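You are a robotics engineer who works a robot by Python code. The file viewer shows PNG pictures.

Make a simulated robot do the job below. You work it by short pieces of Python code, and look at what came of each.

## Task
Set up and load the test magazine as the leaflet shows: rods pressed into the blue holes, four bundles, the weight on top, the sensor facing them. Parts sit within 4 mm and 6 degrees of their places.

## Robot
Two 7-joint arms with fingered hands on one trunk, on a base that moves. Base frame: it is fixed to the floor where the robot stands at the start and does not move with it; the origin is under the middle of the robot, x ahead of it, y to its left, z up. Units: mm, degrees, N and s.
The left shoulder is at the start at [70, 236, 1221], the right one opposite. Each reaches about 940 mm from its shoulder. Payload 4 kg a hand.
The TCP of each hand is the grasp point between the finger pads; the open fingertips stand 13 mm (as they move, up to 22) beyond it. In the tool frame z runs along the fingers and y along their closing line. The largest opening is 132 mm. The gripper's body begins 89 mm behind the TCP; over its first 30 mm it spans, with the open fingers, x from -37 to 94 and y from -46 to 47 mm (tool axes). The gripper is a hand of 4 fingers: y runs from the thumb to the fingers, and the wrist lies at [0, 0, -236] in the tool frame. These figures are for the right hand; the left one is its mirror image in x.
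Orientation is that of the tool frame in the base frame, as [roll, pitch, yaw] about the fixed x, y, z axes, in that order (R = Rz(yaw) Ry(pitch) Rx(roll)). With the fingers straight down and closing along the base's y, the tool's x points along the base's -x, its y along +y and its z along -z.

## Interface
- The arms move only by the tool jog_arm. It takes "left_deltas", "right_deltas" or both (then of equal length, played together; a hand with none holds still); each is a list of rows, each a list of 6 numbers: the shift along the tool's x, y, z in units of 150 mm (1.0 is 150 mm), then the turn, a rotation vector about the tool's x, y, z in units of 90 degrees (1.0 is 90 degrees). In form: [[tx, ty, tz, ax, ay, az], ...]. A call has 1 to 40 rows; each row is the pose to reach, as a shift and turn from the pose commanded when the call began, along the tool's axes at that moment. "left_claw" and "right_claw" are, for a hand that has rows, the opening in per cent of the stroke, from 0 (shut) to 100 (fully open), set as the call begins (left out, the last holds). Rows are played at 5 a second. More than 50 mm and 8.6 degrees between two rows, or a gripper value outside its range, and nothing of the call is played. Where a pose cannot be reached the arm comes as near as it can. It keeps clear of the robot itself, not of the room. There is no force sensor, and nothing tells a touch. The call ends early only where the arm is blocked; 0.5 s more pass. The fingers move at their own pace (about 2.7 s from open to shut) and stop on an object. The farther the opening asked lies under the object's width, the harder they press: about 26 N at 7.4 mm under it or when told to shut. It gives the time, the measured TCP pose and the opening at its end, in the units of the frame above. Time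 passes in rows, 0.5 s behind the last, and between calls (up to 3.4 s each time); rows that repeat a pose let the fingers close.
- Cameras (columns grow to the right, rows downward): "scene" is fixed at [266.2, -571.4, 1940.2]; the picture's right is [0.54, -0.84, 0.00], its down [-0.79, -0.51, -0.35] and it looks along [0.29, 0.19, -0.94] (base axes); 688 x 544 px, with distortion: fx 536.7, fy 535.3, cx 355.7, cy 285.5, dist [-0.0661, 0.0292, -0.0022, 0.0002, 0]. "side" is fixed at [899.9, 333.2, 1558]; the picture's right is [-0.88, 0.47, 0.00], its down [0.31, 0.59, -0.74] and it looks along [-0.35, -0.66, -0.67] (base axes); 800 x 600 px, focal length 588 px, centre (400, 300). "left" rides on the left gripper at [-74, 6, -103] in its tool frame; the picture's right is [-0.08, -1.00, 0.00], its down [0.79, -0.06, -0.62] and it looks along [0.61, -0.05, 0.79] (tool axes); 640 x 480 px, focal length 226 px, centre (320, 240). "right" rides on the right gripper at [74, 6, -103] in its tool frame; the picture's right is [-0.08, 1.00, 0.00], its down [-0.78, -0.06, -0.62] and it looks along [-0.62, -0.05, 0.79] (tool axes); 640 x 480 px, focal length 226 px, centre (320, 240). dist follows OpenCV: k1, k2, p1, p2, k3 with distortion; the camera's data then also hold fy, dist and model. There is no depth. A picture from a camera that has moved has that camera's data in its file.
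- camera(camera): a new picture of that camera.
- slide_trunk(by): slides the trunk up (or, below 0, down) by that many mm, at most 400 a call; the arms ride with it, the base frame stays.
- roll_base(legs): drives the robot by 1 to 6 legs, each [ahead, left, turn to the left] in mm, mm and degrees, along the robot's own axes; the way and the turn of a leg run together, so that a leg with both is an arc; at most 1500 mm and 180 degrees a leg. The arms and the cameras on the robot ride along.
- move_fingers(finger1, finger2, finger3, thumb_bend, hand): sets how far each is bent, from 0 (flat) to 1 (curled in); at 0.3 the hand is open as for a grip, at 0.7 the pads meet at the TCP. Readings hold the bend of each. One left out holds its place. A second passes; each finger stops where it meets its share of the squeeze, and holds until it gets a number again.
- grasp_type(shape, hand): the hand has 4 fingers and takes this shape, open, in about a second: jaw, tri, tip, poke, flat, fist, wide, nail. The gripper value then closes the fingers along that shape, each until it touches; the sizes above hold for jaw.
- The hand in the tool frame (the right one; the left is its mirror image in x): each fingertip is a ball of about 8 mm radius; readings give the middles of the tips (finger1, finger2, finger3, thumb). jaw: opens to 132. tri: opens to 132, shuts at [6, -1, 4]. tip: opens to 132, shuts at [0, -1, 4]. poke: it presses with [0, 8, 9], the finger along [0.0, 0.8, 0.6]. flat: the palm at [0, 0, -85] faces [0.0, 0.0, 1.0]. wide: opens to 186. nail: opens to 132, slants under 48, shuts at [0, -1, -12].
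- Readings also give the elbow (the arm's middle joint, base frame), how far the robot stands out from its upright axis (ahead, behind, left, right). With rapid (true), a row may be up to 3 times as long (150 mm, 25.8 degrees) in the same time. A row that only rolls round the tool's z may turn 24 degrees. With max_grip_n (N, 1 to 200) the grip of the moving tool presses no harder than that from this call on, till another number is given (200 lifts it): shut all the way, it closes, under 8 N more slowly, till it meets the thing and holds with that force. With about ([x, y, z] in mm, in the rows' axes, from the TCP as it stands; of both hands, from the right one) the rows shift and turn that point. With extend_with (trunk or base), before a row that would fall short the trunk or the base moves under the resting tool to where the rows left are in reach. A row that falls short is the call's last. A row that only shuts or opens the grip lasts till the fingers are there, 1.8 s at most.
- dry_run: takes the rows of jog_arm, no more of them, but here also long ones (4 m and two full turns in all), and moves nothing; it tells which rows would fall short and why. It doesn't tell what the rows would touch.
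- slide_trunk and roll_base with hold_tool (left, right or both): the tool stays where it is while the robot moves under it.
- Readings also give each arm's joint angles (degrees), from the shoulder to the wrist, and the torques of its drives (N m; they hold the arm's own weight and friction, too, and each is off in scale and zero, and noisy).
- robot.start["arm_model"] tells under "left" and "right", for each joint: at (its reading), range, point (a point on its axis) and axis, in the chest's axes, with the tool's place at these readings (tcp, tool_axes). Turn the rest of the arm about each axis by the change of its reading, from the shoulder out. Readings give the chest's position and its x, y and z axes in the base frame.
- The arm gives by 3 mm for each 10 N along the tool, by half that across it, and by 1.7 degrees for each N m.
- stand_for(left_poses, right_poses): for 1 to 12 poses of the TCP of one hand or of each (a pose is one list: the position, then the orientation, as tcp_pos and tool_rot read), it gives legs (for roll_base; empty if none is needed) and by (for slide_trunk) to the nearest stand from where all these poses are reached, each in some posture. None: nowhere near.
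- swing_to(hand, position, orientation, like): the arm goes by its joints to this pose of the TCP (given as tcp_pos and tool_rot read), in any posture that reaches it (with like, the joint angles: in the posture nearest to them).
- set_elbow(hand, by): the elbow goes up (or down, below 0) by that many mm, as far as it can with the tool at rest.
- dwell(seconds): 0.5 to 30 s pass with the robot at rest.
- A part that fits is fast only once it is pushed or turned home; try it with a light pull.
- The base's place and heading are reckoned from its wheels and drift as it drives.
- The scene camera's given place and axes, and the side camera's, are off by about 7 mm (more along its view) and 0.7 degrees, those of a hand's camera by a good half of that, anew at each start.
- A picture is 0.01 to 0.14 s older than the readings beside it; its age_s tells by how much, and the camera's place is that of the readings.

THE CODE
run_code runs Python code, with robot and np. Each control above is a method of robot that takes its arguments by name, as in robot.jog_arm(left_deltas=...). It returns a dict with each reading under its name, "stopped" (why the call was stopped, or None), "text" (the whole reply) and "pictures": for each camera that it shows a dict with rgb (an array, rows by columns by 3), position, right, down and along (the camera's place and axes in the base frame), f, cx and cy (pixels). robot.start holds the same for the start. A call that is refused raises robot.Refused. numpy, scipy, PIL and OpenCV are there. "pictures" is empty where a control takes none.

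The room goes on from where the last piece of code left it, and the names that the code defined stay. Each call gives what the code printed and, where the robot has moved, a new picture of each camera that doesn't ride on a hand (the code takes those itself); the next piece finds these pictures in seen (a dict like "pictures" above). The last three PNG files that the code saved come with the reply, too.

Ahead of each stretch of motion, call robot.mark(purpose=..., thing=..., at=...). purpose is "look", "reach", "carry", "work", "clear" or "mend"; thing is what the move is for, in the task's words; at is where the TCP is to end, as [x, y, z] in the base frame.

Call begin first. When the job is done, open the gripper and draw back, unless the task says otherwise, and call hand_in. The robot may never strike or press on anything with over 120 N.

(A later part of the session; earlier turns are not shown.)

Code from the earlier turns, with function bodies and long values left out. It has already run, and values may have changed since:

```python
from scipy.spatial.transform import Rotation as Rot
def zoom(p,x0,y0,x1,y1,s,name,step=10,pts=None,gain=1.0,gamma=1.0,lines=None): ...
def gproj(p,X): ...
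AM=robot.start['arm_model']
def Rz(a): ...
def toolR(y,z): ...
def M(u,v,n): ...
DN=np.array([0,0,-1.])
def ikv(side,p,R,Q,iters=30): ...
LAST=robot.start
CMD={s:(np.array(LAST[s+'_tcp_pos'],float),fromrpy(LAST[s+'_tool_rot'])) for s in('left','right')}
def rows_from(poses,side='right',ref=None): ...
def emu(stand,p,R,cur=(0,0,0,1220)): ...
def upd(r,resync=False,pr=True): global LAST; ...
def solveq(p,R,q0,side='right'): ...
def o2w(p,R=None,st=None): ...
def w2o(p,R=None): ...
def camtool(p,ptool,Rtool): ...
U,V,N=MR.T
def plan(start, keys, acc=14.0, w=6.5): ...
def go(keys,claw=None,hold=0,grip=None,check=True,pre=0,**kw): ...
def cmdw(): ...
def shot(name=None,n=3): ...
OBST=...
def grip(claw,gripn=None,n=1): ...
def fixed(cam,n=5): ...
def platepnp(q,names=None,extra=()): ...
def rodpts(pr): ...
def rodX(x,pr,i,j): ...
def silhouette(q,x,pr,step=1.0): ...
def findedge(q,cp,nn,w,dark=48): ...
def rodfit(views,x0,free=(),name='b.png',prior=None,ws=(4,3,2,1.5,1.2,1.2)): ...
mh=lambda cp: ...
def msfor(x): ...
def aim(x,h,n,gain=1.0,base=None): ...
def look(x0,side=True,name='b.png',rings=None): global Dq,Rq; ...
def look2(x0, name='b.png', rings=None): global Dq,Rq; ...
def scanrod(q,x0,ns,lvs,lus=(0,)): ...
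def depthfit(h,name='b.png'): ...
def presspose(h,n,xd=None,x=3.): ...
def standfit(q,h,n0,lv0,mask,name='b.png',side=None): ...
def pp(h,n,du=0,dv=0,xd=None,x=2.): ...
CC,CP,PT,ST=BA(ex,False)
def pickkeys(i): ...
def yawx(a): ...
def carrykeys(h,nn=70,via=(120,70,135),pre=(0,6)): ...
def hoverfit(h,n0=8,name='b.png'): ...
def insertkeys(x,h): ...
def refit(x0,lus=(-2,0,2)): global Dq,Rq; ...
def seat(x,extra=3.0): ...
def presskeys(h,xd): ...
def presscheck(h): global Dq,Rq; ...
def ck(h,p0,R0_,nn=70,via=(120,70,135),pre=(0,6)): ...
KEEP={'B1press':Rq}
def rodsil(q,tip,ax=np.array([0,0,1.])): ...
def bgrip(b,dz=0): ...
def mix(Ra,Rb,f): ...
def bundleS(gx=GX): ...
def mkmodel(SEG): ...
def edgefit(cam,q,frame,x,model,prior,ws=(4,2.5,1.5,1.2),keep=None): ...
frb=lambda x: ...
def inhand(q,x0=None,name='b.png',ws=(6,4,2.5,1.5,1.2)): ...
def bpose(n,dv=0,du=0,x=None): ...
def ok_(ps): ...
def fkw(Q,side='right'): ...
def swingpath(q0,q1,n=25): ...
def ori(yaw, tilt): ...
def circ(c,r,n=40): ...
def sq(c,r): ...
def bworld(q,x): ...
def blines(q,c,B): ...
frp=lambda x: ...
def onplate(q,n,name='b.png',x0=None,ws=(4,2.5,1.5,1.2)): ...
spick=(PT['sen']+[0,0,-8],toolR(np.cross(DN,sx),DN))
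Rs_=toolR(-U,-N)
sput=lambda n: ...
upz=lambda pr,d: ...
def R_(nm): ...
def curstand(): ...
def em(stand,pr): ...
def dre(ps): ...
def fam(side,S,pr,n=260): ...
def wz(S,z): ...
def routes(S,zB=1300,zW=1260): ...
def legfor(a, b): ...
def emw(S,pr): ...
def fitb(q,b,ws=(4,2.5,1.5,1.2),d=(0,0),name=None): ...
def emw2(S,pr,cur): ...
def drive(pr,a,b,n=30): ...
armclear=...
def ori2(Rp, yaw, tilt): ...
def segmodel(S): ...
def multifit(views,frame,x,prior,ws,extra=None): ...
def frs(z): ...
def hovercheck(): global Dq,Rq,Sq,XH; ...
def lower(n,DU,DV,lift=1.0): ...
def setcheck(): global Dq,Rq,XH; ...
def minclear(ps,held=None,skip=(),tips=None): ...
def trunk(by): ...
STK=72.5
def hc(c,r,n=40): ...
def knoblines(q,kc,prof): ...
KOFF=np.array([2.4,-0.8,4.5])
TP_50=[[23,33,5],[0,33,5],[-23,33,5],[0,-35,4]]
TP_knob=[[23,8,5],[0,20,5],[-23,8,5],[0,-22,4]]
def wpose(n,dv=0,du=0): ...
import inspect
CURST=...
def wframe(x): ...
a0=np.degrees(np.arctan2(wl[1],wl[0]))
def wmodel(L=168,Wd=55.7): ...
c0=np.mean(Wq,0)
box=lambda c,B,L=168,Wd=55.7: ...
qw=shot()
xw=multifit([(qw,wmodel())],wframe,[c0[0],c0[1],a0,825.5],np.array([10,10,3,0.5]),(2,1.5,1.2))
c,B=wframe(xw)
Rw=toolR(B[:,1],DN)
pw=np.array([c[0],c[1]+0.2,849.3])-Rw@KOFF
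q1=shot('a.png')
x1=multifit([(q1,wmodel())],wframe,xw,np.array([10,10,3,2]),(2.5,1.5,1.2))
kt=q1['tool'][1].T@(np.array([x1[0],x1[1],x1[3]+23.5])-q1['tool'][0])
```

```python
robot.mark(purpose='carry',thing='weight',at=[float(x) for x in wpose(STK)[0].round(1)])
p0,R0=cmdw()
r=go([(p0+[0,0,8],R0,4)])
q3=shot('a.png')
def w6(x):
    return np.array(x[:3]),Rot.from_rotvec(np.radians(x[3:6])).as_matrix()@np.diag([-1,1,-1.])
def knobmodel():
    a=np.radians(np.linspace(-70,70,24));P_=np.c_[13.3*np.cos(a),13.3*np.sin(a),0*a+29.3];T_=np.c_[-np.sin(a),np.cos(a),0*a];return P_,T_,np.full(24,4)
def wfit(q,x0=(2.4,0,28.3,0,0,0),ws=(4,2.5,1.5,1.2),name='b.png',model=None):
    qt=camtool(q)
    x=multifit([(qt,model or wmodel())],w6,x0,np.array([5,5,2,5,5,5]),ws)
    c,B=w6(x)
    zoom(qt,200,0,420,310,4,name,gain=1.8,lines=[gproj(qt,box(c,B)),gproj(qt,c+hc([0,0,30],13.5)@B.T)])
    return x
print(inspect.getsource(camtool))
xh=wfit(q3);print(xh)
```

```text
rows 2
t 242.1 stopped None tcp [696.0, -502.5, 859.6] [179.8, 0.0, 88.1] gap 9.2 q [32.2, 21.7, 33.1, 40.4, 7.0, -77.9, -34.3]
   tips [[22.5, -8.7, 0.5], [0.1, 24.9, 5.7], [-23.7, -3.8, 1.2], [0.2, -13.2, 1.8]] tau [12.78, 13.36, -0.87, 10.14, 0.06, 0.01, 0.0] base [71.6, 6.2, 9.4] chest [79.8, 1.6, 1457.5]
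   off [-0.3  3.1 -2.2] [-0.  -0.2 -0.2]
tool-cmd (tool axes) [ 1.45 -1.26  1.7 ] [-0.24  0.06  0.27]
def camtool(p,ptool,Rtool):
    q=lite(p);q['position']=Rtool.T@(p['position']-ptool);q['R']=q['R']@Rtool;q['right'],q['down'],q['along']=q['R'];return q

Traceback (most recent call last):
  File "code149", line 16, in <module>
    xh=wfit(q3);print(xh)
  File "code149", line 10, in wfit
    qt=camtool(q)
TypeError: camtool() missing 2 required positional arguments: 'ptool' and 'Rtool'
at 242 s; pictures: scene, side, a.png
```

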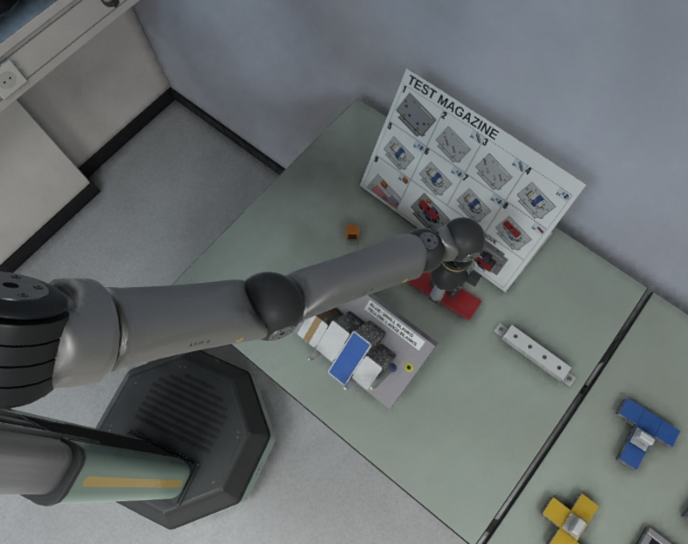

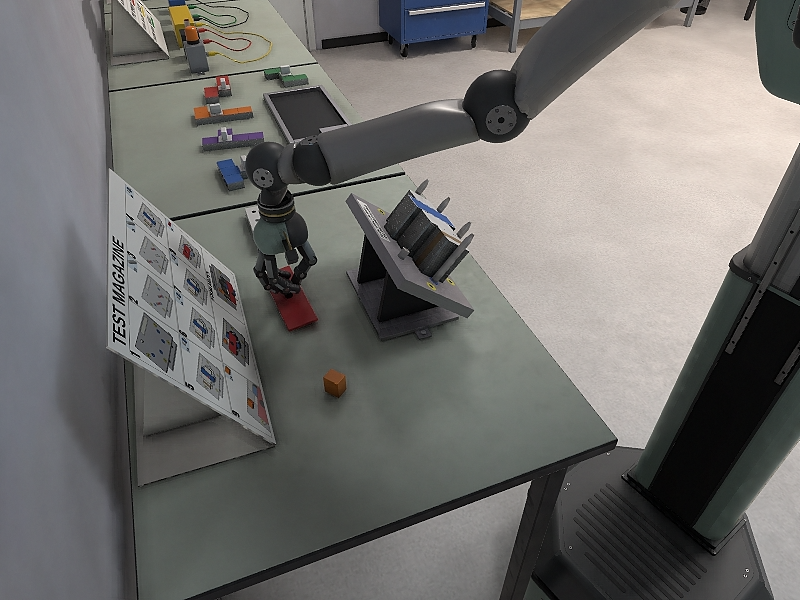

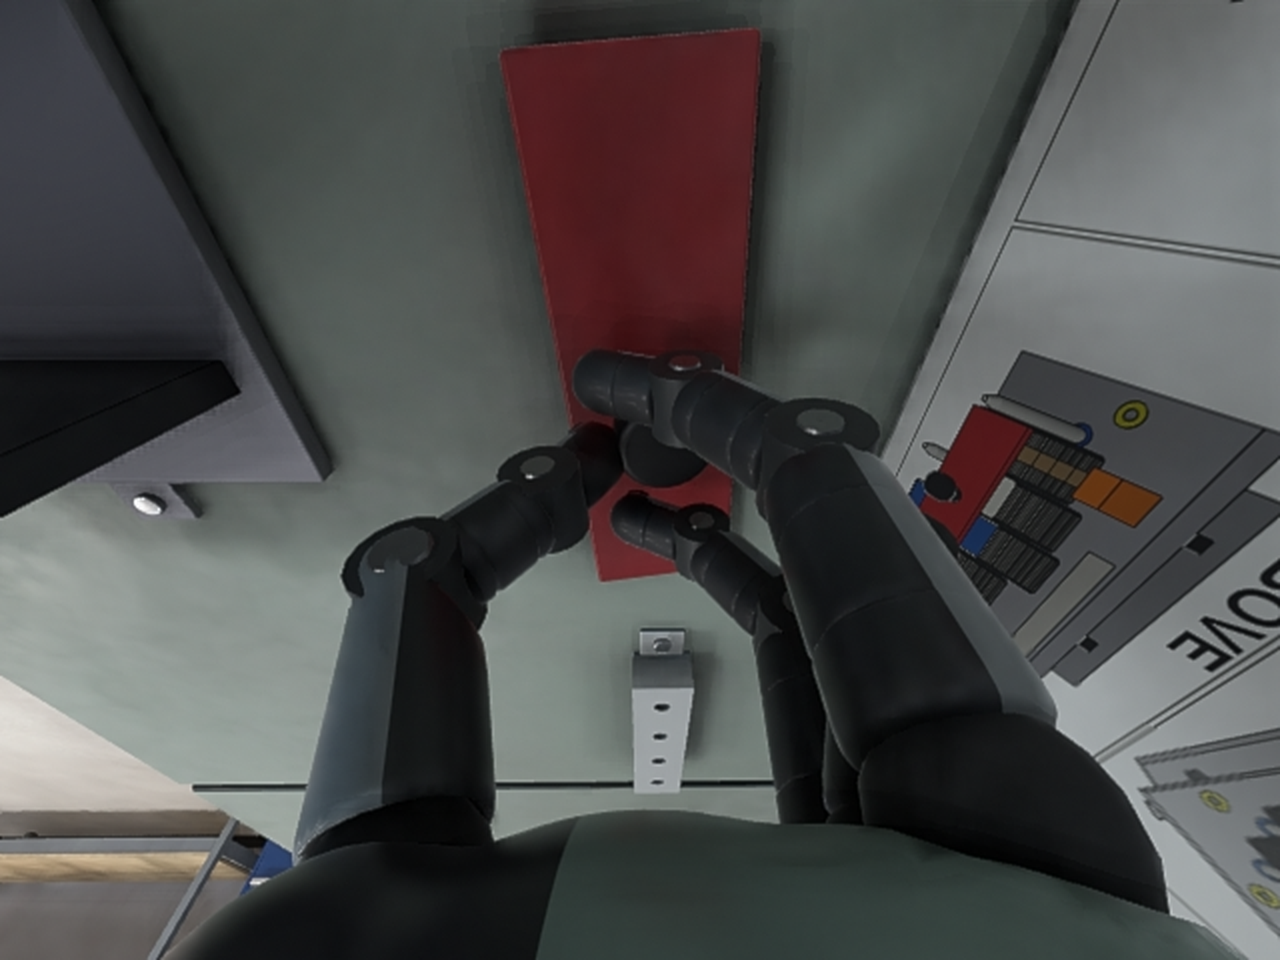

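```python
def wfit(q,x0=(2.4,0,28.3,0,0,0),ws=(4,2.5,1.5,1.2),name='b.png',model=None,prior=(5,5,5,5,5,5)):
    qt=camtool(q,*q['tool']);qt['f32']=q['f32'];qt['rgb']=q['rgb']
    x=multifit([(qt,model or wmodel())],w6,x0,np.array(prior),ws)
    c,B=w6(x)
    zoom(qt,200,0,420,310,4,name,gain=1.8,lines=[gproj(qt,box(c,B)),gproj(qt,c+hc([0,0,30],13.5)@B.T)])
    return x,qt
q3=shot()
print(robot.dry_run(right_deltas=[[0]*6])['text'][:300])
l,w_=84,27.85
mod2=segmodel([((-82,-w_,0),(-28,-w_,0)),((-82,w_,0),(-28,w_,0)),((l,-w_+2,0),(l,w_-14,0)),((-l,-w_+2,0),(-l,w_-2,0)),((55,-w_,0),(82,-w_,0))])
xh,qt=wfit(q3,x0=(1,7,30,0,0,0),ws=(6,4,2.5,1.5,1.2),model=mod2);print(xh)
zoom(q3,260,160,400,300,8,'a.png',gain=3,gamma=0.8)
qs=fixed('side');zoom(qs,240,230,340,340,10,'c.png',gain=2,gamma=.8)
```

```text
tool-cmd (tool axes) [ 1.45 -1.26  1.7 ] [-0.24  0.06  0.27]
every row is in reach
right fingertips at the last pose, as now bent (base frame): [[688.0, -481.0, 862.0], [721.0, -505.0, 856.0], [691.0, -527.0, 861.0], [683.0, -504.0, 860.0]]
   res by edge [0.04, -0.0, 0.0, 0.02, -0.13]
[ 2.13  4.28 28.73  5.83 -0.43  0.17]
at 242 s; pictures: scene, side, b.png, a.png, c.png
```

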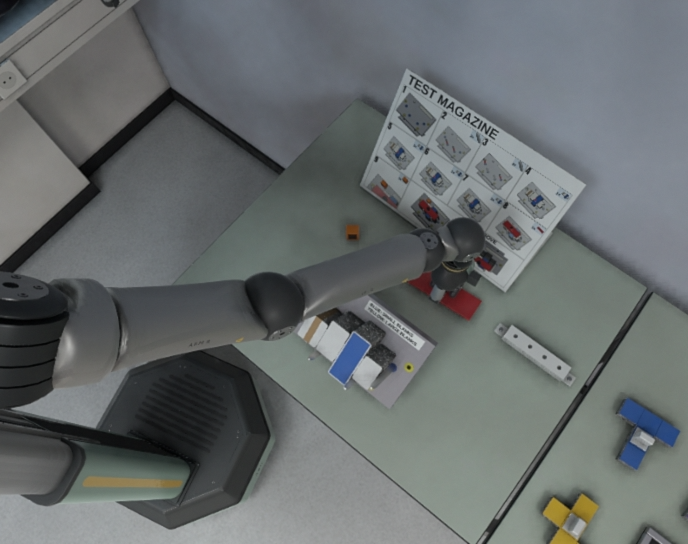

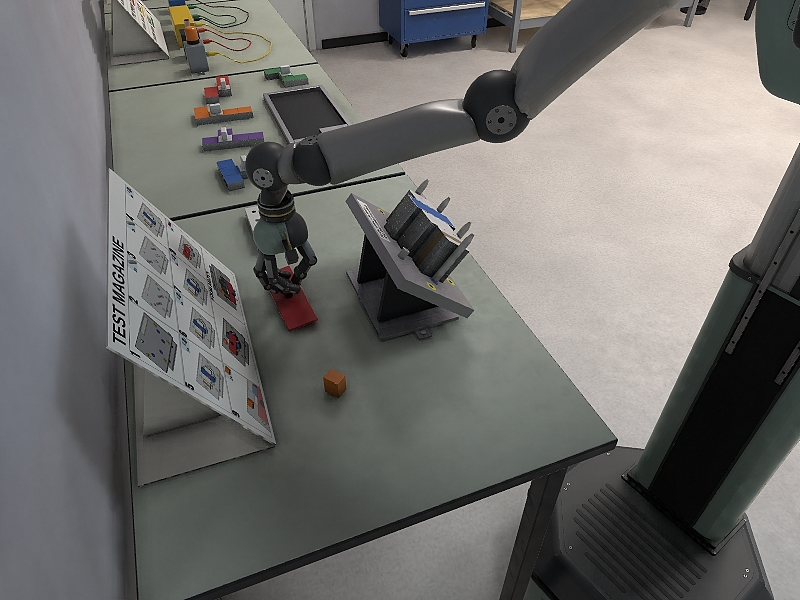

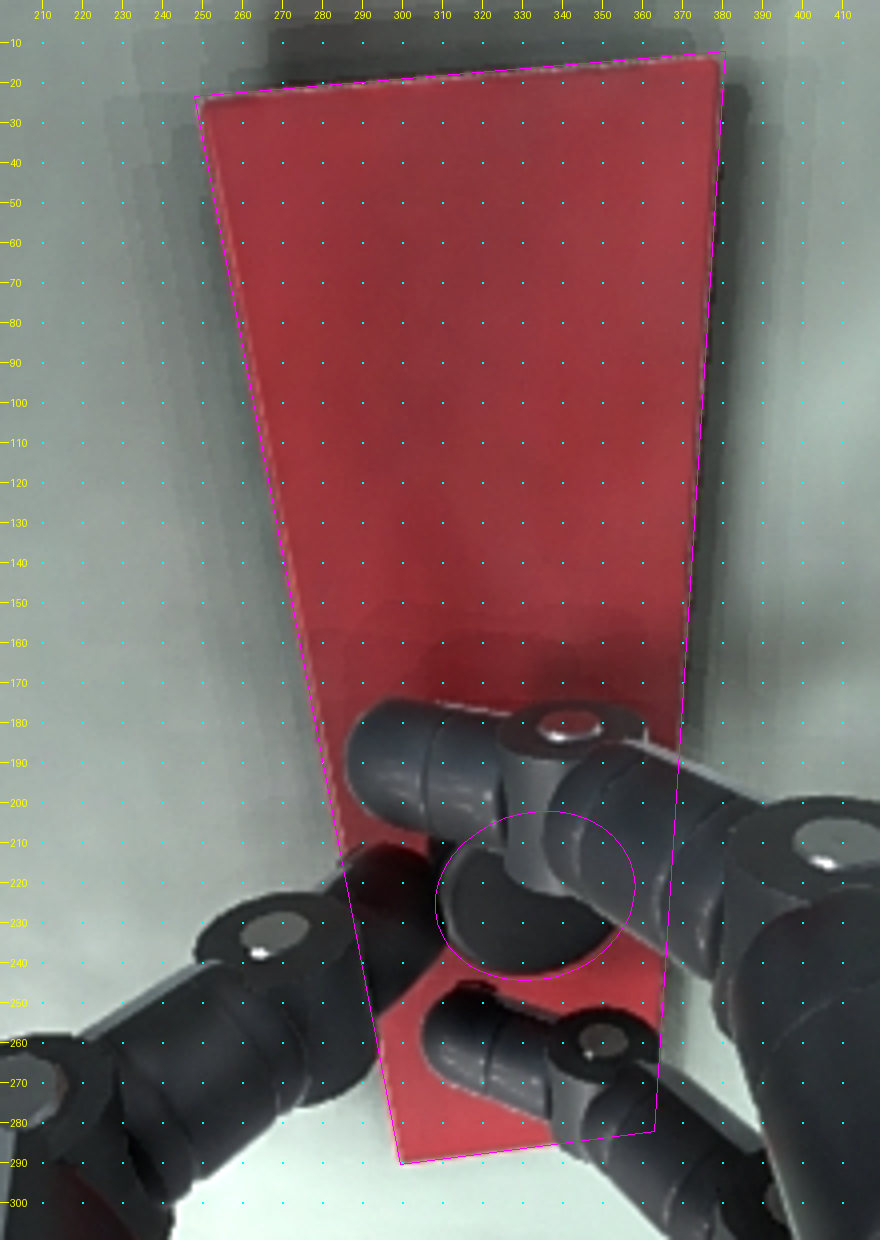

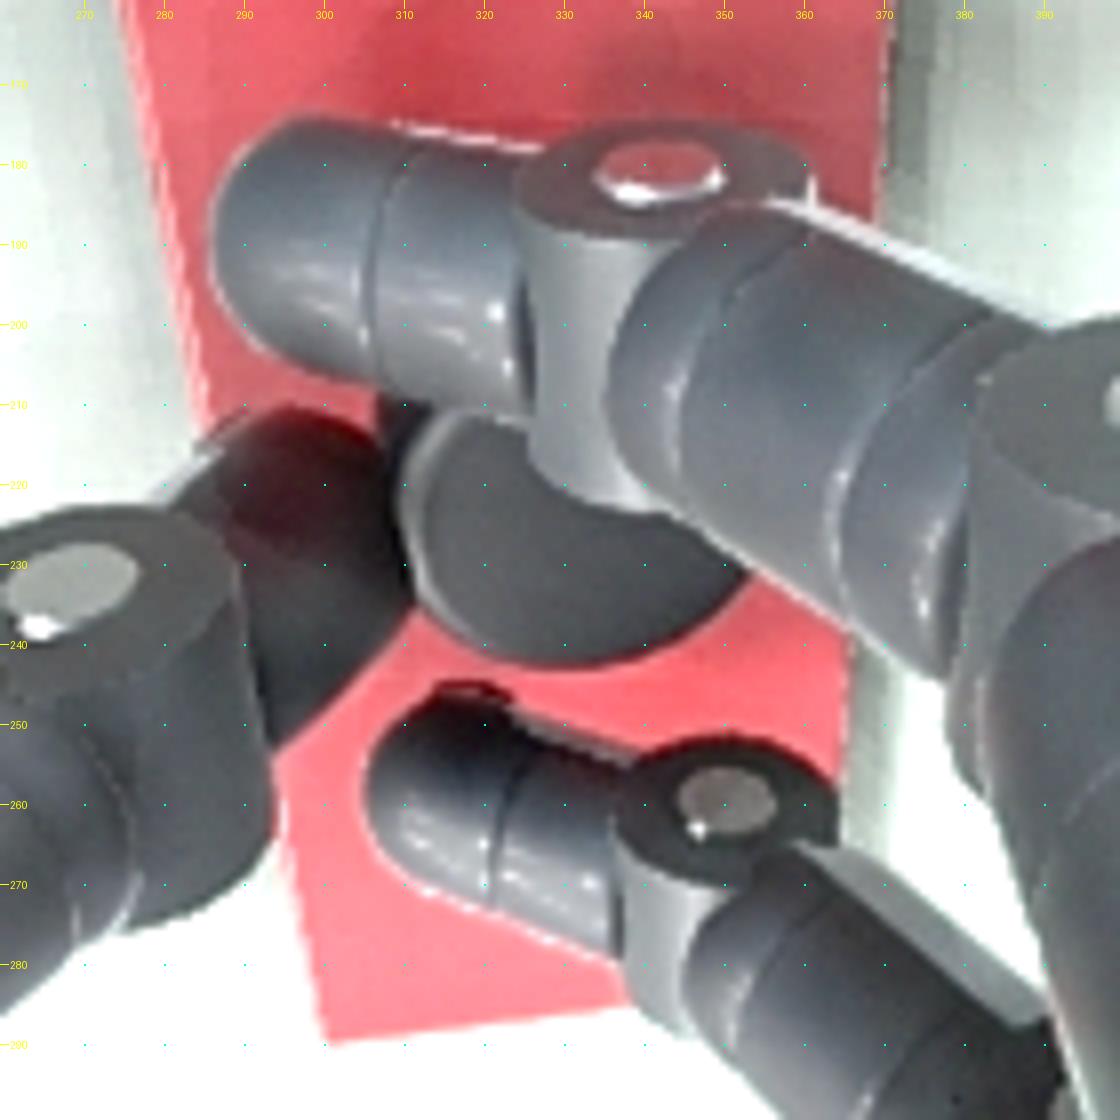

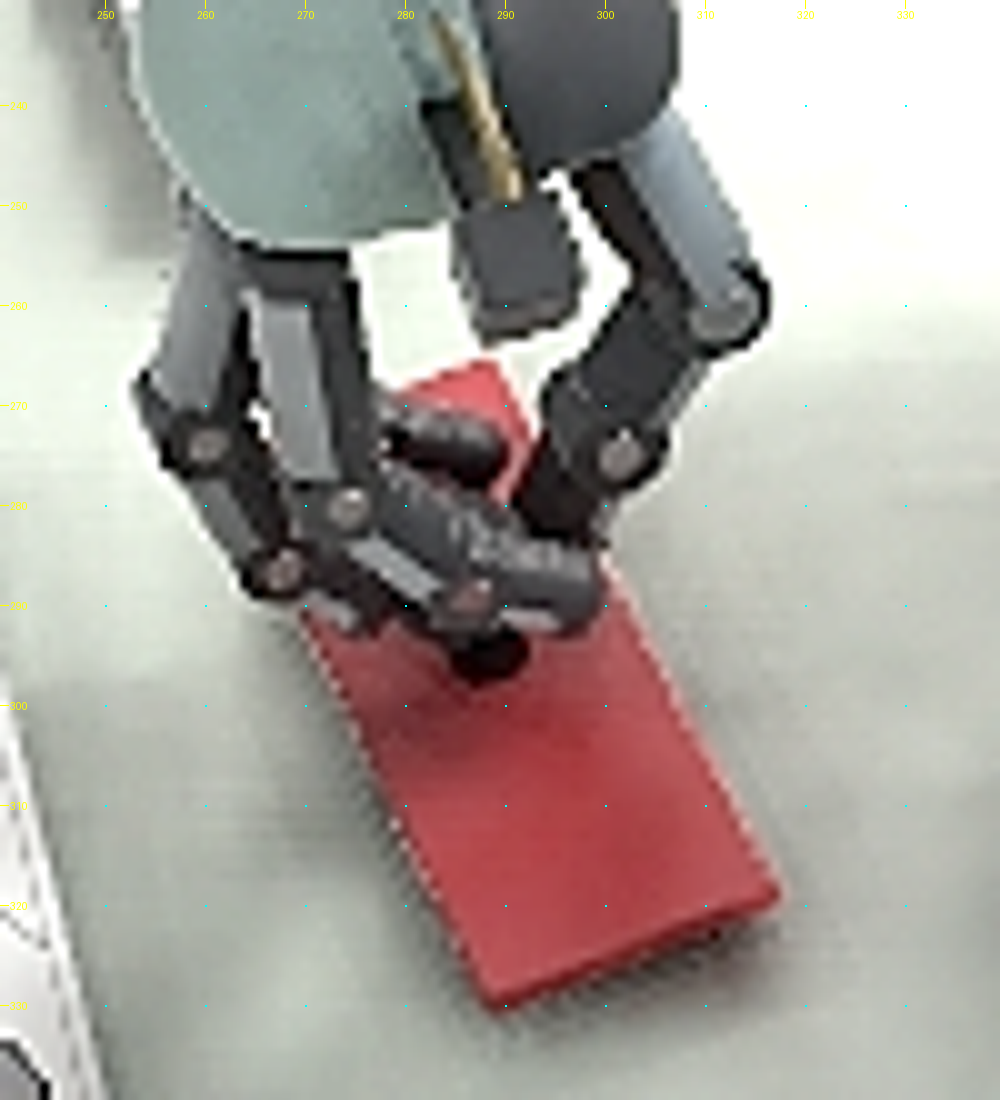

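```python
qs=fixed('side',8);qc=fixed('scene',8)
print(PT['sen'], list(KEEP))
def sframe(x): return np.array([x[0],x[1],821.0]),Rz(x[2])
def sbox(x):
    c,B=sframe(x);d,w_,h=x[3]/2,x[4]/2,x[5]
    b=np.array([[d,-w_,0],[d,w_,0],[-d,w_,0],[-d,-w_,0],[d,-w_,0]]);t=b+[0,0,h]
    L=[b,t]+[np.array([b[i],t[i]]) for i in range(4)]
    return [c+l@B.T for l in L]
xs0=[708,-255,np.degrees(np.arctan2(-.54,-.84)),20,28,33]
zoom(qs,315,362,355,405,22,'a.png',gain=1.8,step=5,lines=[gproj(qs,l) for l in sbox(xs0)])
zoom(qc,335,215,370,250,26,'b.png',gain=1.8,step=5,lines=[gproj(qc,l) for l in sbox(xs0)])
for k,q in KEEP.items():
    try:
        uv=gproj(q,np.array([[708,-255,838.]]))[0];dd=(np.array([708,-255,838.])-q['position'])@q['along']
        print(k,uv.round(0),round(dd))
    except Exception as e: print(k,e)
```

```text
[ 708.29 -254.85  854.17] ['B1press', 'rack3', 'Ahover', 'Bhigh', 'Bhover', 'wpick', 'whover']
B1press [413.  40.] 231
rack3 [384. 645.] -229
Ahover [ 502. -401.] 50
Bhigh [425. 198.] 328
Bhover [492. 279.] 204
wpick [ 560. 3778.] -13
whover [  245. -1141.] 41
at 242 s; pictures: a.png, b.png
```

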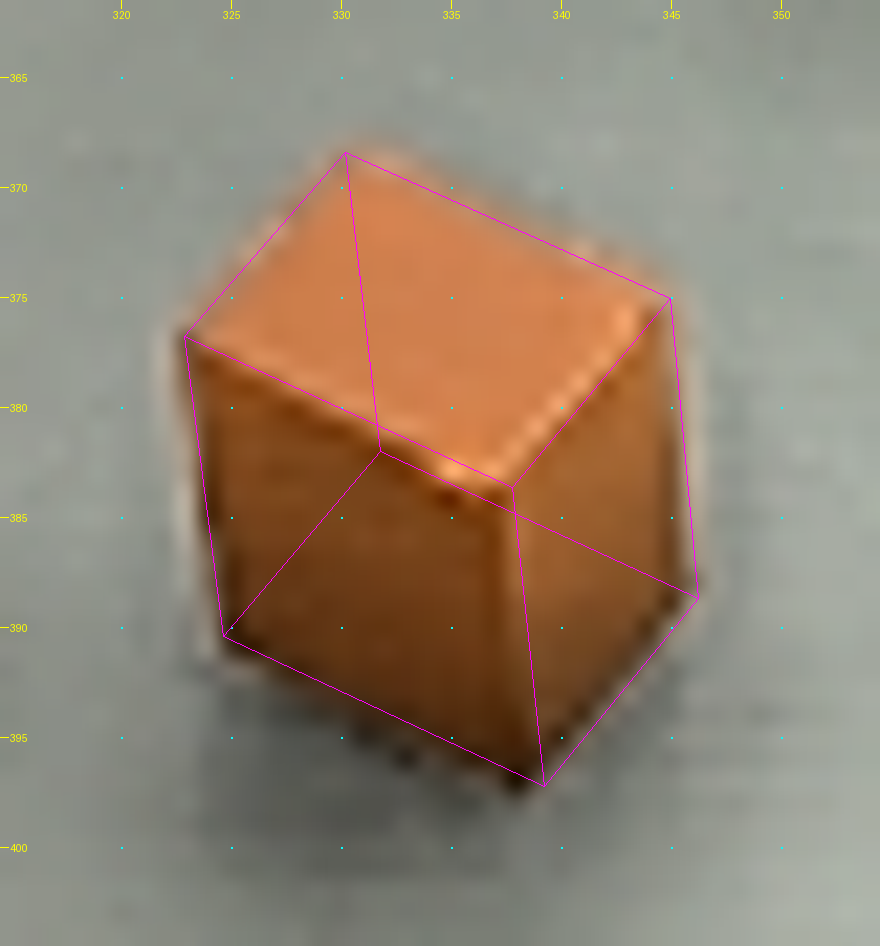

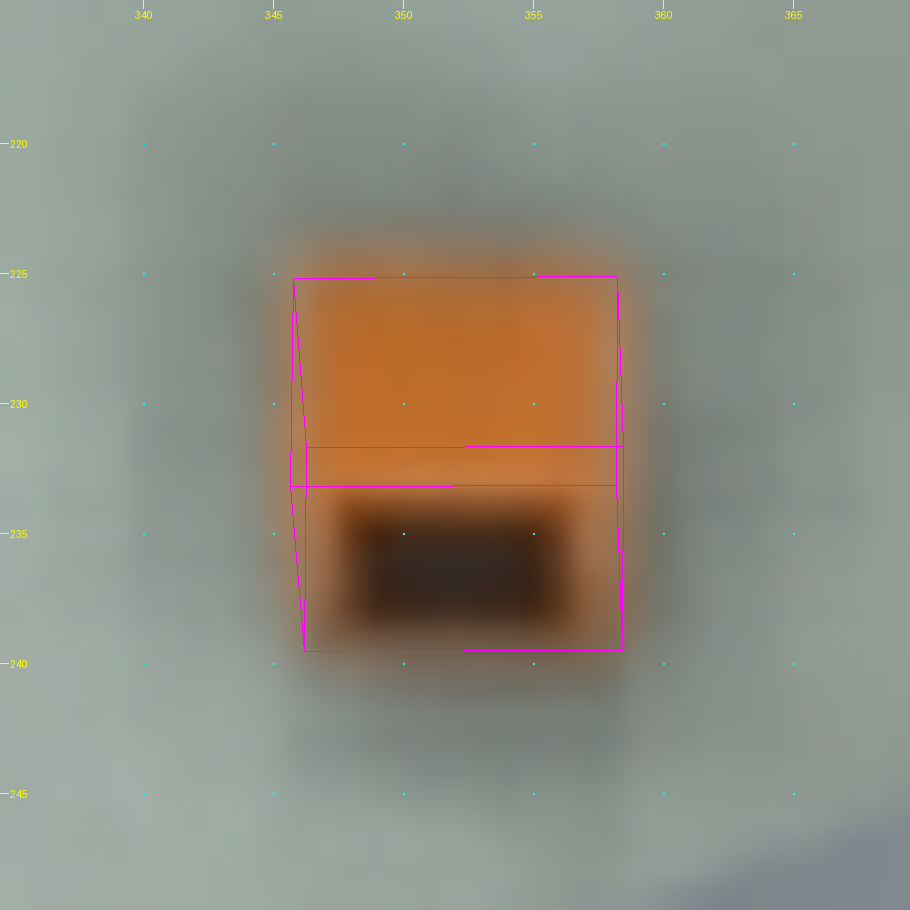

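```python
print(spick, Rs_)
cur=curstand();print(cur)
def wtool(n,dv=0,du=0,xh_=None,R=None):
    # tool pose that puts the weight's underside at n
    c,B=w6(xh if xh_ is None else xh_)
    Bw=np.c_[U,V,N] if R is None else R
    Rt=Bw@B.T
    return M(0.15+du,-6.6+dv,n+4)-Rt@c,Rt
print(w6(xh)[1]);print(wtool(STK),wpose(STK))
p0,R0=cmdw()
def test(S):
    up=(np.array([p0[0],p0[1],930]),R0)
    upS=o2w(*emu(cur,*w2o(*up),S))
    Rt=wtool(0)[1]
    seq=[('up',upS),('b0',(upS[0]+[-8,-8,95],mix(R0,Rt,.1))),('b1',((upS[0]+wtool(109)[0])/2+[-20,0,130],mix(R0,Rt,.55))),('b2',wtool(125,2)),('put',wtool(STK)),('ret',wtool(STK+45)),
      ('s0',(M(-40,110,150),mix(Rt,spick[1],.4))),('s1',(spick[0]+[-10,0,90],spick[1])),('s2',spick),('s3',(spick[0]+[-10,0,90],spick[1])),('s4',(M(-110,120,100),mix(Rs_,spick[1],.5))),('s5',sput(40)),('s6',sput(0))]
    ps=[];names=[]
    for i,(nm,pr) in enumerate(seq):
        if i:
            a=seq[i-1][1]
            for f in ((.34,.67) if nm in('b1','b2','s0','s1','s4','s5') else ()): ps.append(emw2(S,(a[0]+(pr[0]-a[0])*f,mix(a[1],pr[1],f)),cur));names.append(nm+'*')
        ps.append(emw2(S,pr,cur));names.append(nm)
    return ok_(ps),names
for S in [cur,(46,166,9.3,cur[3]),(70,166,9.3,cur[3]),(90,166,9.3,cur[3]),(70,140,9.3,cur[3]),(70,110,9.3,cur[3]),(50,110,9.3,cur[3]),(50,140,9.3,cur[3]),(70,190,9.3,cur[3])]:
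    t,names=test(S);print(S,t)
print(list(enumerate(names,1)))
```

```text
(array([ 708.29, -254.85,  846.17]), array([[-0.84, -0.54,  0.  ],
       [-0.54,  0.84,  0.  ],
       [-0.  ,  0.  , -1.  ]])) [[-0.76  0.11  0.64]
 [ 0.08  0.99 -0.07]
 [-0.64  0.   -0.77]]
(71.6, 6.2, 9.4, 1457.5)
[[-1.   -0.    0.01]
 [-0.    0.99  0.1 ]
 [-0.01  0.1  -0.99]]
(array([ 413.48, -402.11,  996.35]), array([[ 0.1 ,  0.69,  0.71],
       [ 1.  , -0.07, -0.07],
       [ 0.  ,  0.72, -0.7 ]])) (array([ 419.32, -402.78, 1001.75]), array([[ 0.11,  0.76,  0.64],
       [ 0.99, -0.08, -0.07],
       [ 0.  ,  0.64, -0.77]]))
(71.6, 6.2, 9.4, 1457.5) OK
(46, 166, 9.3, 1457.5) OK
(70, 166, 9.3, 1457.5) OK
(90, 166, 9.3, 1457.5) OK
(70, 140, 9.3, 1457.5) OK
(70, 110, 9.3, 1457.5) OK
(50, 110, 9.3, 1457.5) OK
(50, 140, 9.3, 1457.5) OK
(70, 190, 9.3, 1457.5) OK
[(1, 'up'), (2, 'b0'), (3, 'b1*'), (4, 'b1*'), (5, 'b1'), (6, 'b2*'), (7, 'b2*'), (8, 'b2'), (9, 'put'), (10, 'ret'), (11, 's0*'), (12, 's0*'), (13, 's0'), (14, 's1*'), (15, 's1*'), (16, 's1'), (17, 's2'), (18, 's3'), (19, 's4*'), (20, 's4*'), (21, 's4'), (22, 's5*'), (23, 's5*'), (24, 's5'), (25, 's6')]
at 242 s; pictures: scene, side
```

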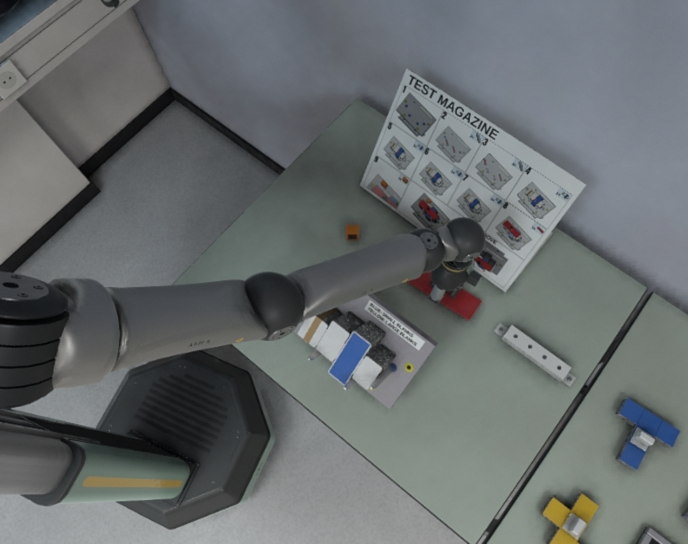

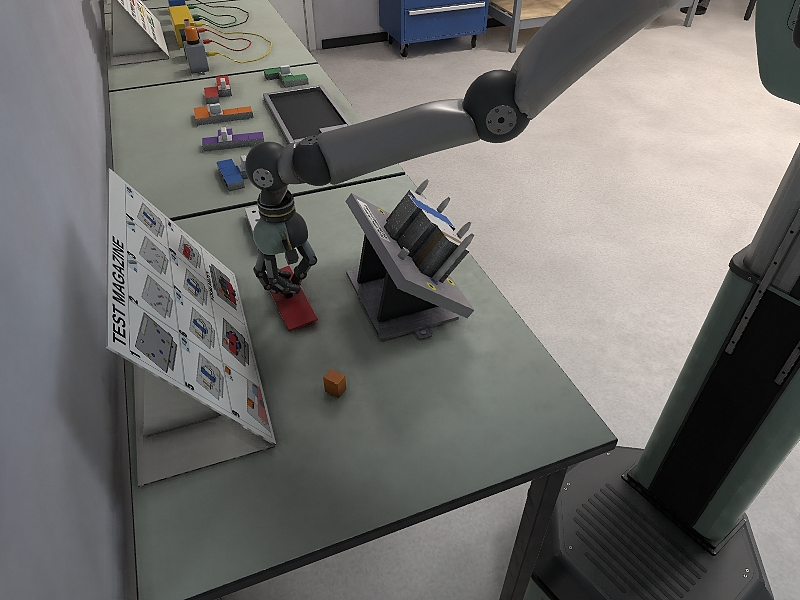

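```python
Rt=wtool(0)[1]
c_,B_=w6(xh)
WH2=np.array([[*(c_+B_@[a,b,-2]),3] for a in np.linspace(-82,82,18) for b in np.linspace(-26,26,5)])
OBST.pop('weight',None)
kw_=[(p0+[0,0,90],R0,20,50),(np.array([672,-490,1050.]),mix(R0,Rt,.12),30,50),(np.array([530,-440,1120.]),mix(R0,Rt,.55),30,70),wtool(128,2)+(26,15),wtool(109,2)+(10,)]
ps=plan(cmdw(),kw_);print(len(ps));print(minclear(ps[4:],WH2))
d=robot.dry_run(right_deltas=rows_from([w2o(*x) for x in ps+[wtool(90),wtool(STK)]]));print(d['text'])
q=LAST['right_joint angles'];Q=[]
for pr in ps+[wtool(90),wtool(STK)]:
    q,e,m,cl=solveq(*w2o(*pr),q);Q.append(q);print(q.round(0),round(float(e),1),round(float(m)),round(float(cl)))
armclear(np.array(Q))
```

```text
22
[('held:rB3', 5.8), ('held:rB1', 6.0), ('held:rB4', 6.0)]
every row is in reach
right fingertips at the last pose, as now bent (base frame): [[410.0, -382.0, 990.0], [434.0, -408.0, 1009.0], [408.0, -429.0, 992.0], [405.0, -405.0, 985.0]]
[ 33.  22.  33.  40.   7. -79. -34.] 0.0 36 153
[ 31.  22.  33.  46.   8. -83. -35.] 0.0 32 149
[ 31.  21.  32.  51.   8. -87. -35.] 0.0 28 147
[ 30.  21.  32.  56.   8. -91. -35.] 0.0 24 145
[ 28.  20.  32.  61.   9. -95. -35.] 0.0 20 142
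[ 27.  20.  33.  68.   9. -99. -35.] 0.0 16 138
[  25.   19.   34.   75.    9. -103.  -36.] 0.0 12 134
[  23.   18.   35.   83.   10. -107.  -37.] 0.0 8 128
[  20.   16.   37.   92.   10. -110.  -38.] 0.0 5 117
[  17.   12.   40.  101.   11. -112.  -39.] 0.0 3 103
[  14.    8.   43.  110.   12. -113.  -42.] 0.0 2 89
[  12.    4.   46.  118.   12. -113.  -45.] 0.0 2 73
[  10.   -1.   50.  125.   13. -113.  -49.] 0.0 2 55
[   9.   -7.   55.  131.   15. -111.  -56.] 0.0 4 33
[  10.  -14.   60.  135.   19. -109.  -66.] 0.0 6 10
[  14.  -20.   67.  138.   24. -107.  -78.] 0.0 3 -10
[  11.  -22.   67.  140.   42. -107.  -95.] 0.0 1 -12
[   7.  -22.   66.  140.   62. -109. -113.] 0.0 1 -9
[   4.  -22.   68.  139.   78. -113. -128.] 0.0 1 -8
[   3.  -22.   69.  138.   83. -114. -134.] 27.9 1 -8
[   7.  -22.   74.  135.   83. -114. -139.] 35.0 1 -9
[   9.  -22.   77.  134.   83. -114. -142.] 31.1 1 -11
[  16.  -22.   85.  129.   83. -114. -151.] 18.6 1 -15
[  20.  -22.   90.  127.   83. -114. -156.] 6.4 1 -11
arm {}
at 242 s; pictures: scene, side
```

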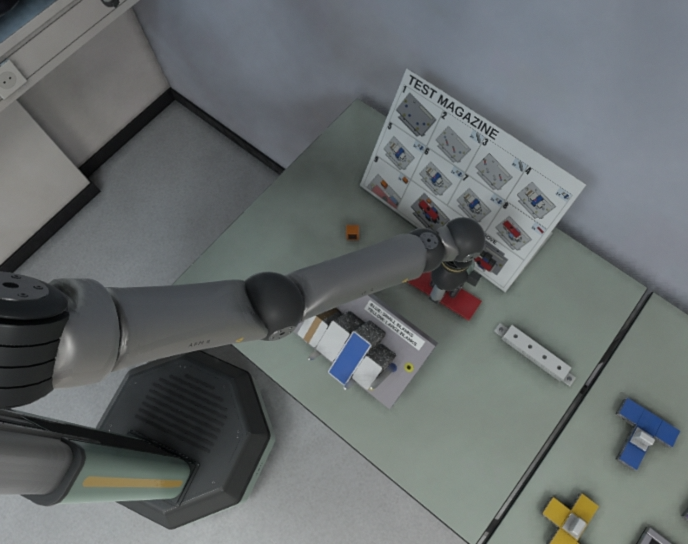

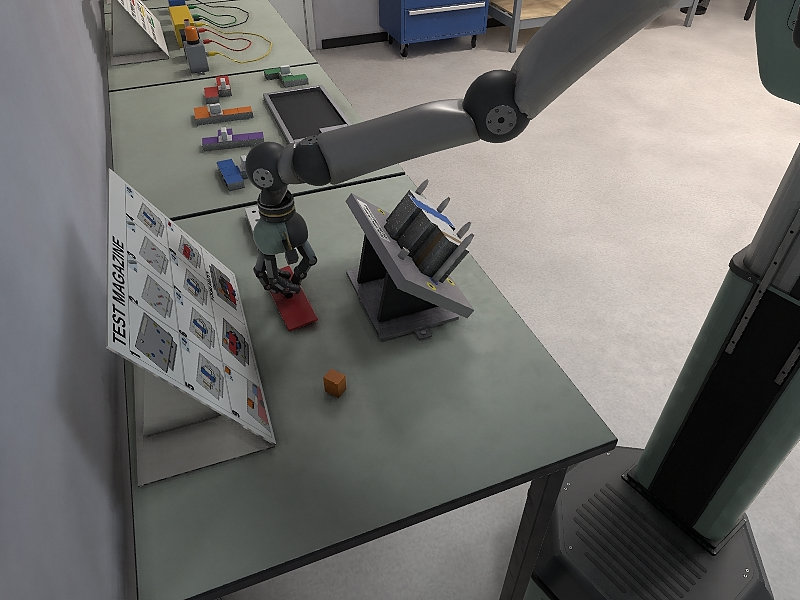

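```python
rng_=np.array(AM['right']['range']);print(rng_.T)
def sols(pr,n=400,seed=0):
    c=np.array(LAST['chest position']);A=np.array(LAST['chest axes']).T;p,R=w2o(*pr)
    Q0=np.random.default_rng(seed).uniform(rng_[:,0],rng_[:,1],(n,7))
    Q,e,m,cl,el=ikv('right',A.T@(p-c),A.T@R,Q0,60);k=(e<1)&(cl>0)
    return Q[k],m[k],cl[k],el[k]@A.T+c
for S in [cur,(46,166,9.3,cur[3]),(70,166,9.3,cur[3]),(70,130,9.3,cur[3]),(70,90,9.3,cur[3])]:
    print('stand',S)
    for nm,pr in (('hover',wtool(125,2)),('put',wtool(STK)),('spick',spick),('sput',sput(0))):
        Q,m,cl,el=sols(emw2(S,pr,cur))
        k=Q[:,5]<0 if len(Q) else []
        if len(Q) and k.any():
            Q,m,cl,el=Q[k],m[k],cl[k],el[k];sc=np.minimum(m,cl);i=sc.argmax();print('  ',nm,len(Q),Q[i].round(0),'margin',m[i].round(0),'cl',cl[i].round(0),'q3 range',Q[:,2].min().round(0),Q[:,2].max().round(0))
        else: print('  ',nm,'none')
```

```text
[[ -66.  -23. -147.    2.  -84. -115. -172.]
 [ 170.  147.  147.  144.   84.  115.  172.]]
stand (71.6, 6.2, 9.4, 1457.5)
   hover 110 [-27.  95. -81. 137.  77. -27.  60.] margin 7.0 cl 208.0 q3 range -146.0 136.0
   put 164 [-44.  92. -54. 129.  66. -31.  67.] margin 15.0 cl 228.0 q3 range -146.0 146.0
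   spick 163 [ 28.  15.   8.  51. -45. -77. -83.] margin 38.0 cl 115.0 q3 range -98.0 111.0
   sput 197 [-26.  -5.  40. 126. -44. -53. -61.] margin 18.0 cl 33.0 q3 range -146.0 146.0
stand (46, 166, 9.3, 1457.5)
   hover 246 [   9.  108. -107.  115.   54.  -11.   92.] margin 29.0 cl 275.0 q3 range -135.0 134.0
   put 249 [  12.  102. -104.  108.   48.  -13.   94.] margin 36.0 cl 281.0 q3 range -143.0 146.0
   spick 89 [  38.   20.   22.   31.   -4.  -73. -139.] margin 29.0 cl 150.0 q3 range -1.0 30.0
   sput 298 [-28. 103. -45. 108.  22. -22.  17.] margin 36.0 cl 279.0 q3 range -146.0 146.0
stand (70, 166, 9.3, 1457.5)
   hover 154 [  18.  109. -118.  115.   55.   -9.   89.] margin 29.0 cl 274.0 q3 range -137.0 118.0
   put 247 [  19.  102. -114.  108.   51.  -12.   92.] margin 33.0 cl 281.0 q3 range -144.0 146.0
   spick 137 [  30.   21.   23.   41.  -22.  -76. -121.] margin 39.0 cl 144.0 q3 range -29.0 63.0
   sput 297 [-31. 104. -48. 110.  28. -23.  16.] margin 34.0 cl 278.0 q3 range -146.0 146.0
stand (70, 130, 9.3, 1457.5)
   hover 171 [  11.  107. -113.  121.   59.  -13.   84.] margin 23.0 cl 277.0 q3 range -140.0 120.0
   put 244 [  11.  101. -107.  114.   54.  -16.   88.] margin 30.0 cl 282.0 q3 range -146.0 145.0
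   spick 148 [  30.   21.   17.   42.  -37.  -74. -103.] margin 40.0 cl 144.0 q3 range -74.0 108.0
   sput 295 [-32.  18.  46. 113. -52. -37. -43.] margin 31.0 cl 123.0 q3 range -146.0 146.0
stand (70, 90, 9.3, 1457.5)
   hover 169 [  -2.  104. -104.  127.   65.  -18.   78.] margin 17.0 cl 279.0 q3 range -144.0 123.0
   put 243 [-10.  99. -89. 119.  59. -22.  83.] margin 25.0 cl 283.0 q3 range -146.0 146.0
   spick 160 [ 29.  19.  14.  46. -40. -76. -96.] margin 39.0 cl 134.0 q3 range -84.0 111.0
   sput 263 [-25.   6.  50. 117. -57. -45. -50.] margin 27.0 cl 79.0 q3 range -146.0 146.0
at 242 s; pictures: none, as the robot has not moved
```

```python
def seqfor(S):
    up=(np.array([p0[0],p0[1],935]),R0);upS=o2w(*emu(cur,*w2o(*up),S))
    ks=[(upS[0]+[-8,-8,95],mix(R0,Rt,.1),24,45),((upS[0]+wtool(109)[0])/2+[-22,-22,138],mix(R0,Rt,.55),30,70),wtool(130,2)+(26,15),wtool(111,2)+(10,)]
    return up,upS,ks
for S in [(46,166,9.3,cur[3]),(62,170,9.3,cur[3]),(62,190,9.3,cur[3])]:
    up,upS,ks=seqfor(S);ps=plan(upS,ks)+[wtool(90),wtool(STK)]
    print(S,len(ps),minclear(ps[:-2],WH2),ok_([emw2(S,x,cur) for x in [upS]+ps]),minclear(drive(up,cur,S),WH2) )
    q=LAST['right_joint angles'];out=[]
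    for pr in [upS]+ps:
        q,e,m,cl=solveq(*w2o(*emw2(S,pr,cur)),q);out.append((round(float(m)),round(float(cl))))
    print(q.round(0),out)
```

```text
(46, 166, 9.3, 1457.5) 20 [('held:rB3', 7.3), ('held:rB1', 7.5), ('held:rB4', 7.5)] OK [('hand:plate', 35.3), ('held:sensor', 43.0), ('held:foot', 49.6)]
[  44.    3.  115.  110.   17. -104. -121.] [(24, 146), (22, 144), (19, 142), (16, 141), (13, 139), (10, 133), (8, 125), (7, 115), (5, 105), (4, 96), (4, 86), (4, 76), (4, 69), (5, 68), (5, 75), (4, 86), (2, 99), (3, 103), (4, 104), (8, 106), (11, 108)]
(62, 170, 9.3, 1457.5) 20 [('held:rB3', 7.3), ('held:rB1', 7.5), ('held:rB4', 7.5)] OK [('held:sensor', 43.0), ('hand:plate', 50.2), ('held:foot', 65.2)]
[  47.    7.  123.  110.    0. -106. -113.] [(24, 146), (22, 144), (19, 142), (16, 141), (13, 138), (10, 132), (8, 123), (6, 113), (5, 104), (4, 95), (3, 85), (3, 76), (3, 70), (4, 70), (3, 77), (2, 88), (1, 122), (2, 126), (3, 125), (6, 124), (9, 124)]
(62, 190, 9.3, 1457.5) 21 [('held:rB3', 7.3), ('held:rB1', 7.5), ('held:rB4', 7.5)] OK [('held:sensor', 43.0), ('hand:plate', 48.1), ('held:foot', 64.6)]
[  46.    9.  122.  107.    1. -105. -112.] [(24, 146), (22, 144), (19, 142), (16, 141), (13, 139), (10, 134), (8, 127), (7, 118), (6, 109), (4, 102), (4, 94), (3, 86), (3, 80), (3, 77), (4, 80), (3, 88), (2, 100), (1, 127), (2, 129), (3, 129), (7, 128), (10, 127)]
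at 242 s; pictures: scene, side
```

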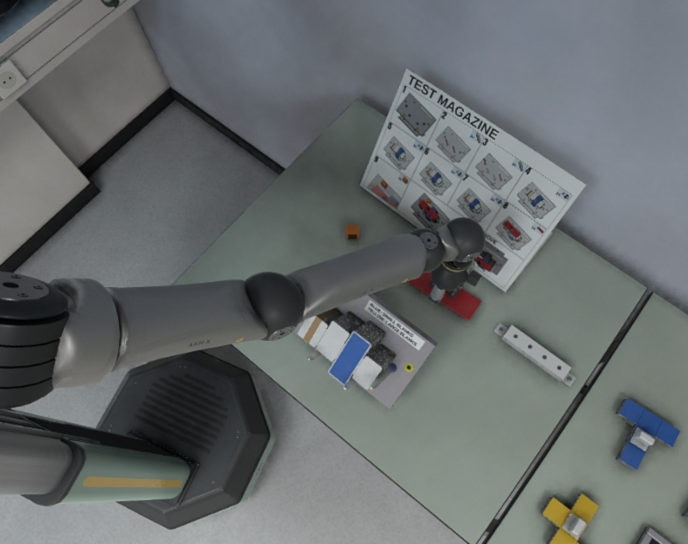

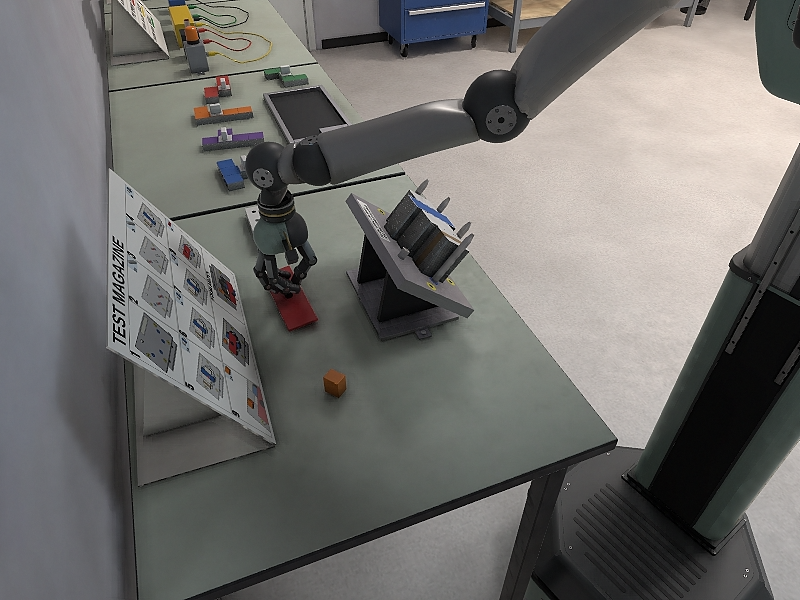

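```python
S5=(50,168,9.3,cur[3])
up,upS,ks=seqfor(S5)
r=go([(up[0],up[1],14)])
q4=shot('a.png');xh2,qt=wfit(q4,x0=xh,ws=(4,2.5,1.5,1.2),model=mod2);print(xh,xh2)
if np.abs(xh2-xh).max()<1.0:
    r=upd(robot.roll_base(legs=[legfor(curstand(),S5)]),True)
    ST.append(ST[3].copy());CURST+=1
    q5=shot('a.png');xh3,qt=wfit(q5,x0=xh2,ws=(4,2.5,1.5,1.2),model=mod2);print(xh3)
```

```text
rows 6
t 243.7 stopped None tcp [695.5, -502.9, 936.8] [179.7, -0.1, 88.0] gap 8.4 q [28.8, 20.5, 32.2, 57.9, 8.3, -92.4, -34.4]
   tips [[23.9, -8.2, 0.0], [-0.4, 25.0, 6.1], [-23.7, -3.8, 1.2], [0.3, -14.2, 2.0]] tau [13.18, 14.04, -1.47, 10.49, 0.01, 0.04, 0.07] base [71.6, 6.2, 9.4] chest [79.6, 1.6, 1457.6]
   off [-0.8  2.7  1.8] [ 0.1 -0.3 -0.3]
tool-cmd (tool axes) [ 1.7   0.43 -1.36] [-0.35  0.    0.27]
   res by edge [-0.01, -0.01, 0.03, -0.01, -0.02]
[ 2.13  4.28 28.73  5.83 -0.43  0.17] [ 1.84  3.9  29.57  5.07 -1.17  0.17]
t 245.7 stopped None tcp [672.1, -341.5, 936.2] [179.8, 0.1, 87.9] gap 7.0 q [28.9, 20.5, 32.2, 57.8, 8.3, -92.3, -34.4]
   tips [[23.9, -8.2, 0.0], [-0.4, 25.0, 6.1], [-23.5, -4.5, 0.6], [0.4, -14.1, 2.6]] tau [13.14, 14.29, -0.45, 10.38, 0.0, 0.09, -0.02] base [52.9, 164.4, 9.4] chest [57.6, 166.0, 1455.9]
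tool-cmd (tool axes) [ 1.19  1.16 -0.85] [ 0.02  0.05 -0.08]
   res by edge [-0.1, 0.01, -0.01, 0.0, 0.17]
[ 2.35  4.7  31.56  2.87 -2.48  0.34]
at 246 s; pictures: scene, side, a.png, b.png
```

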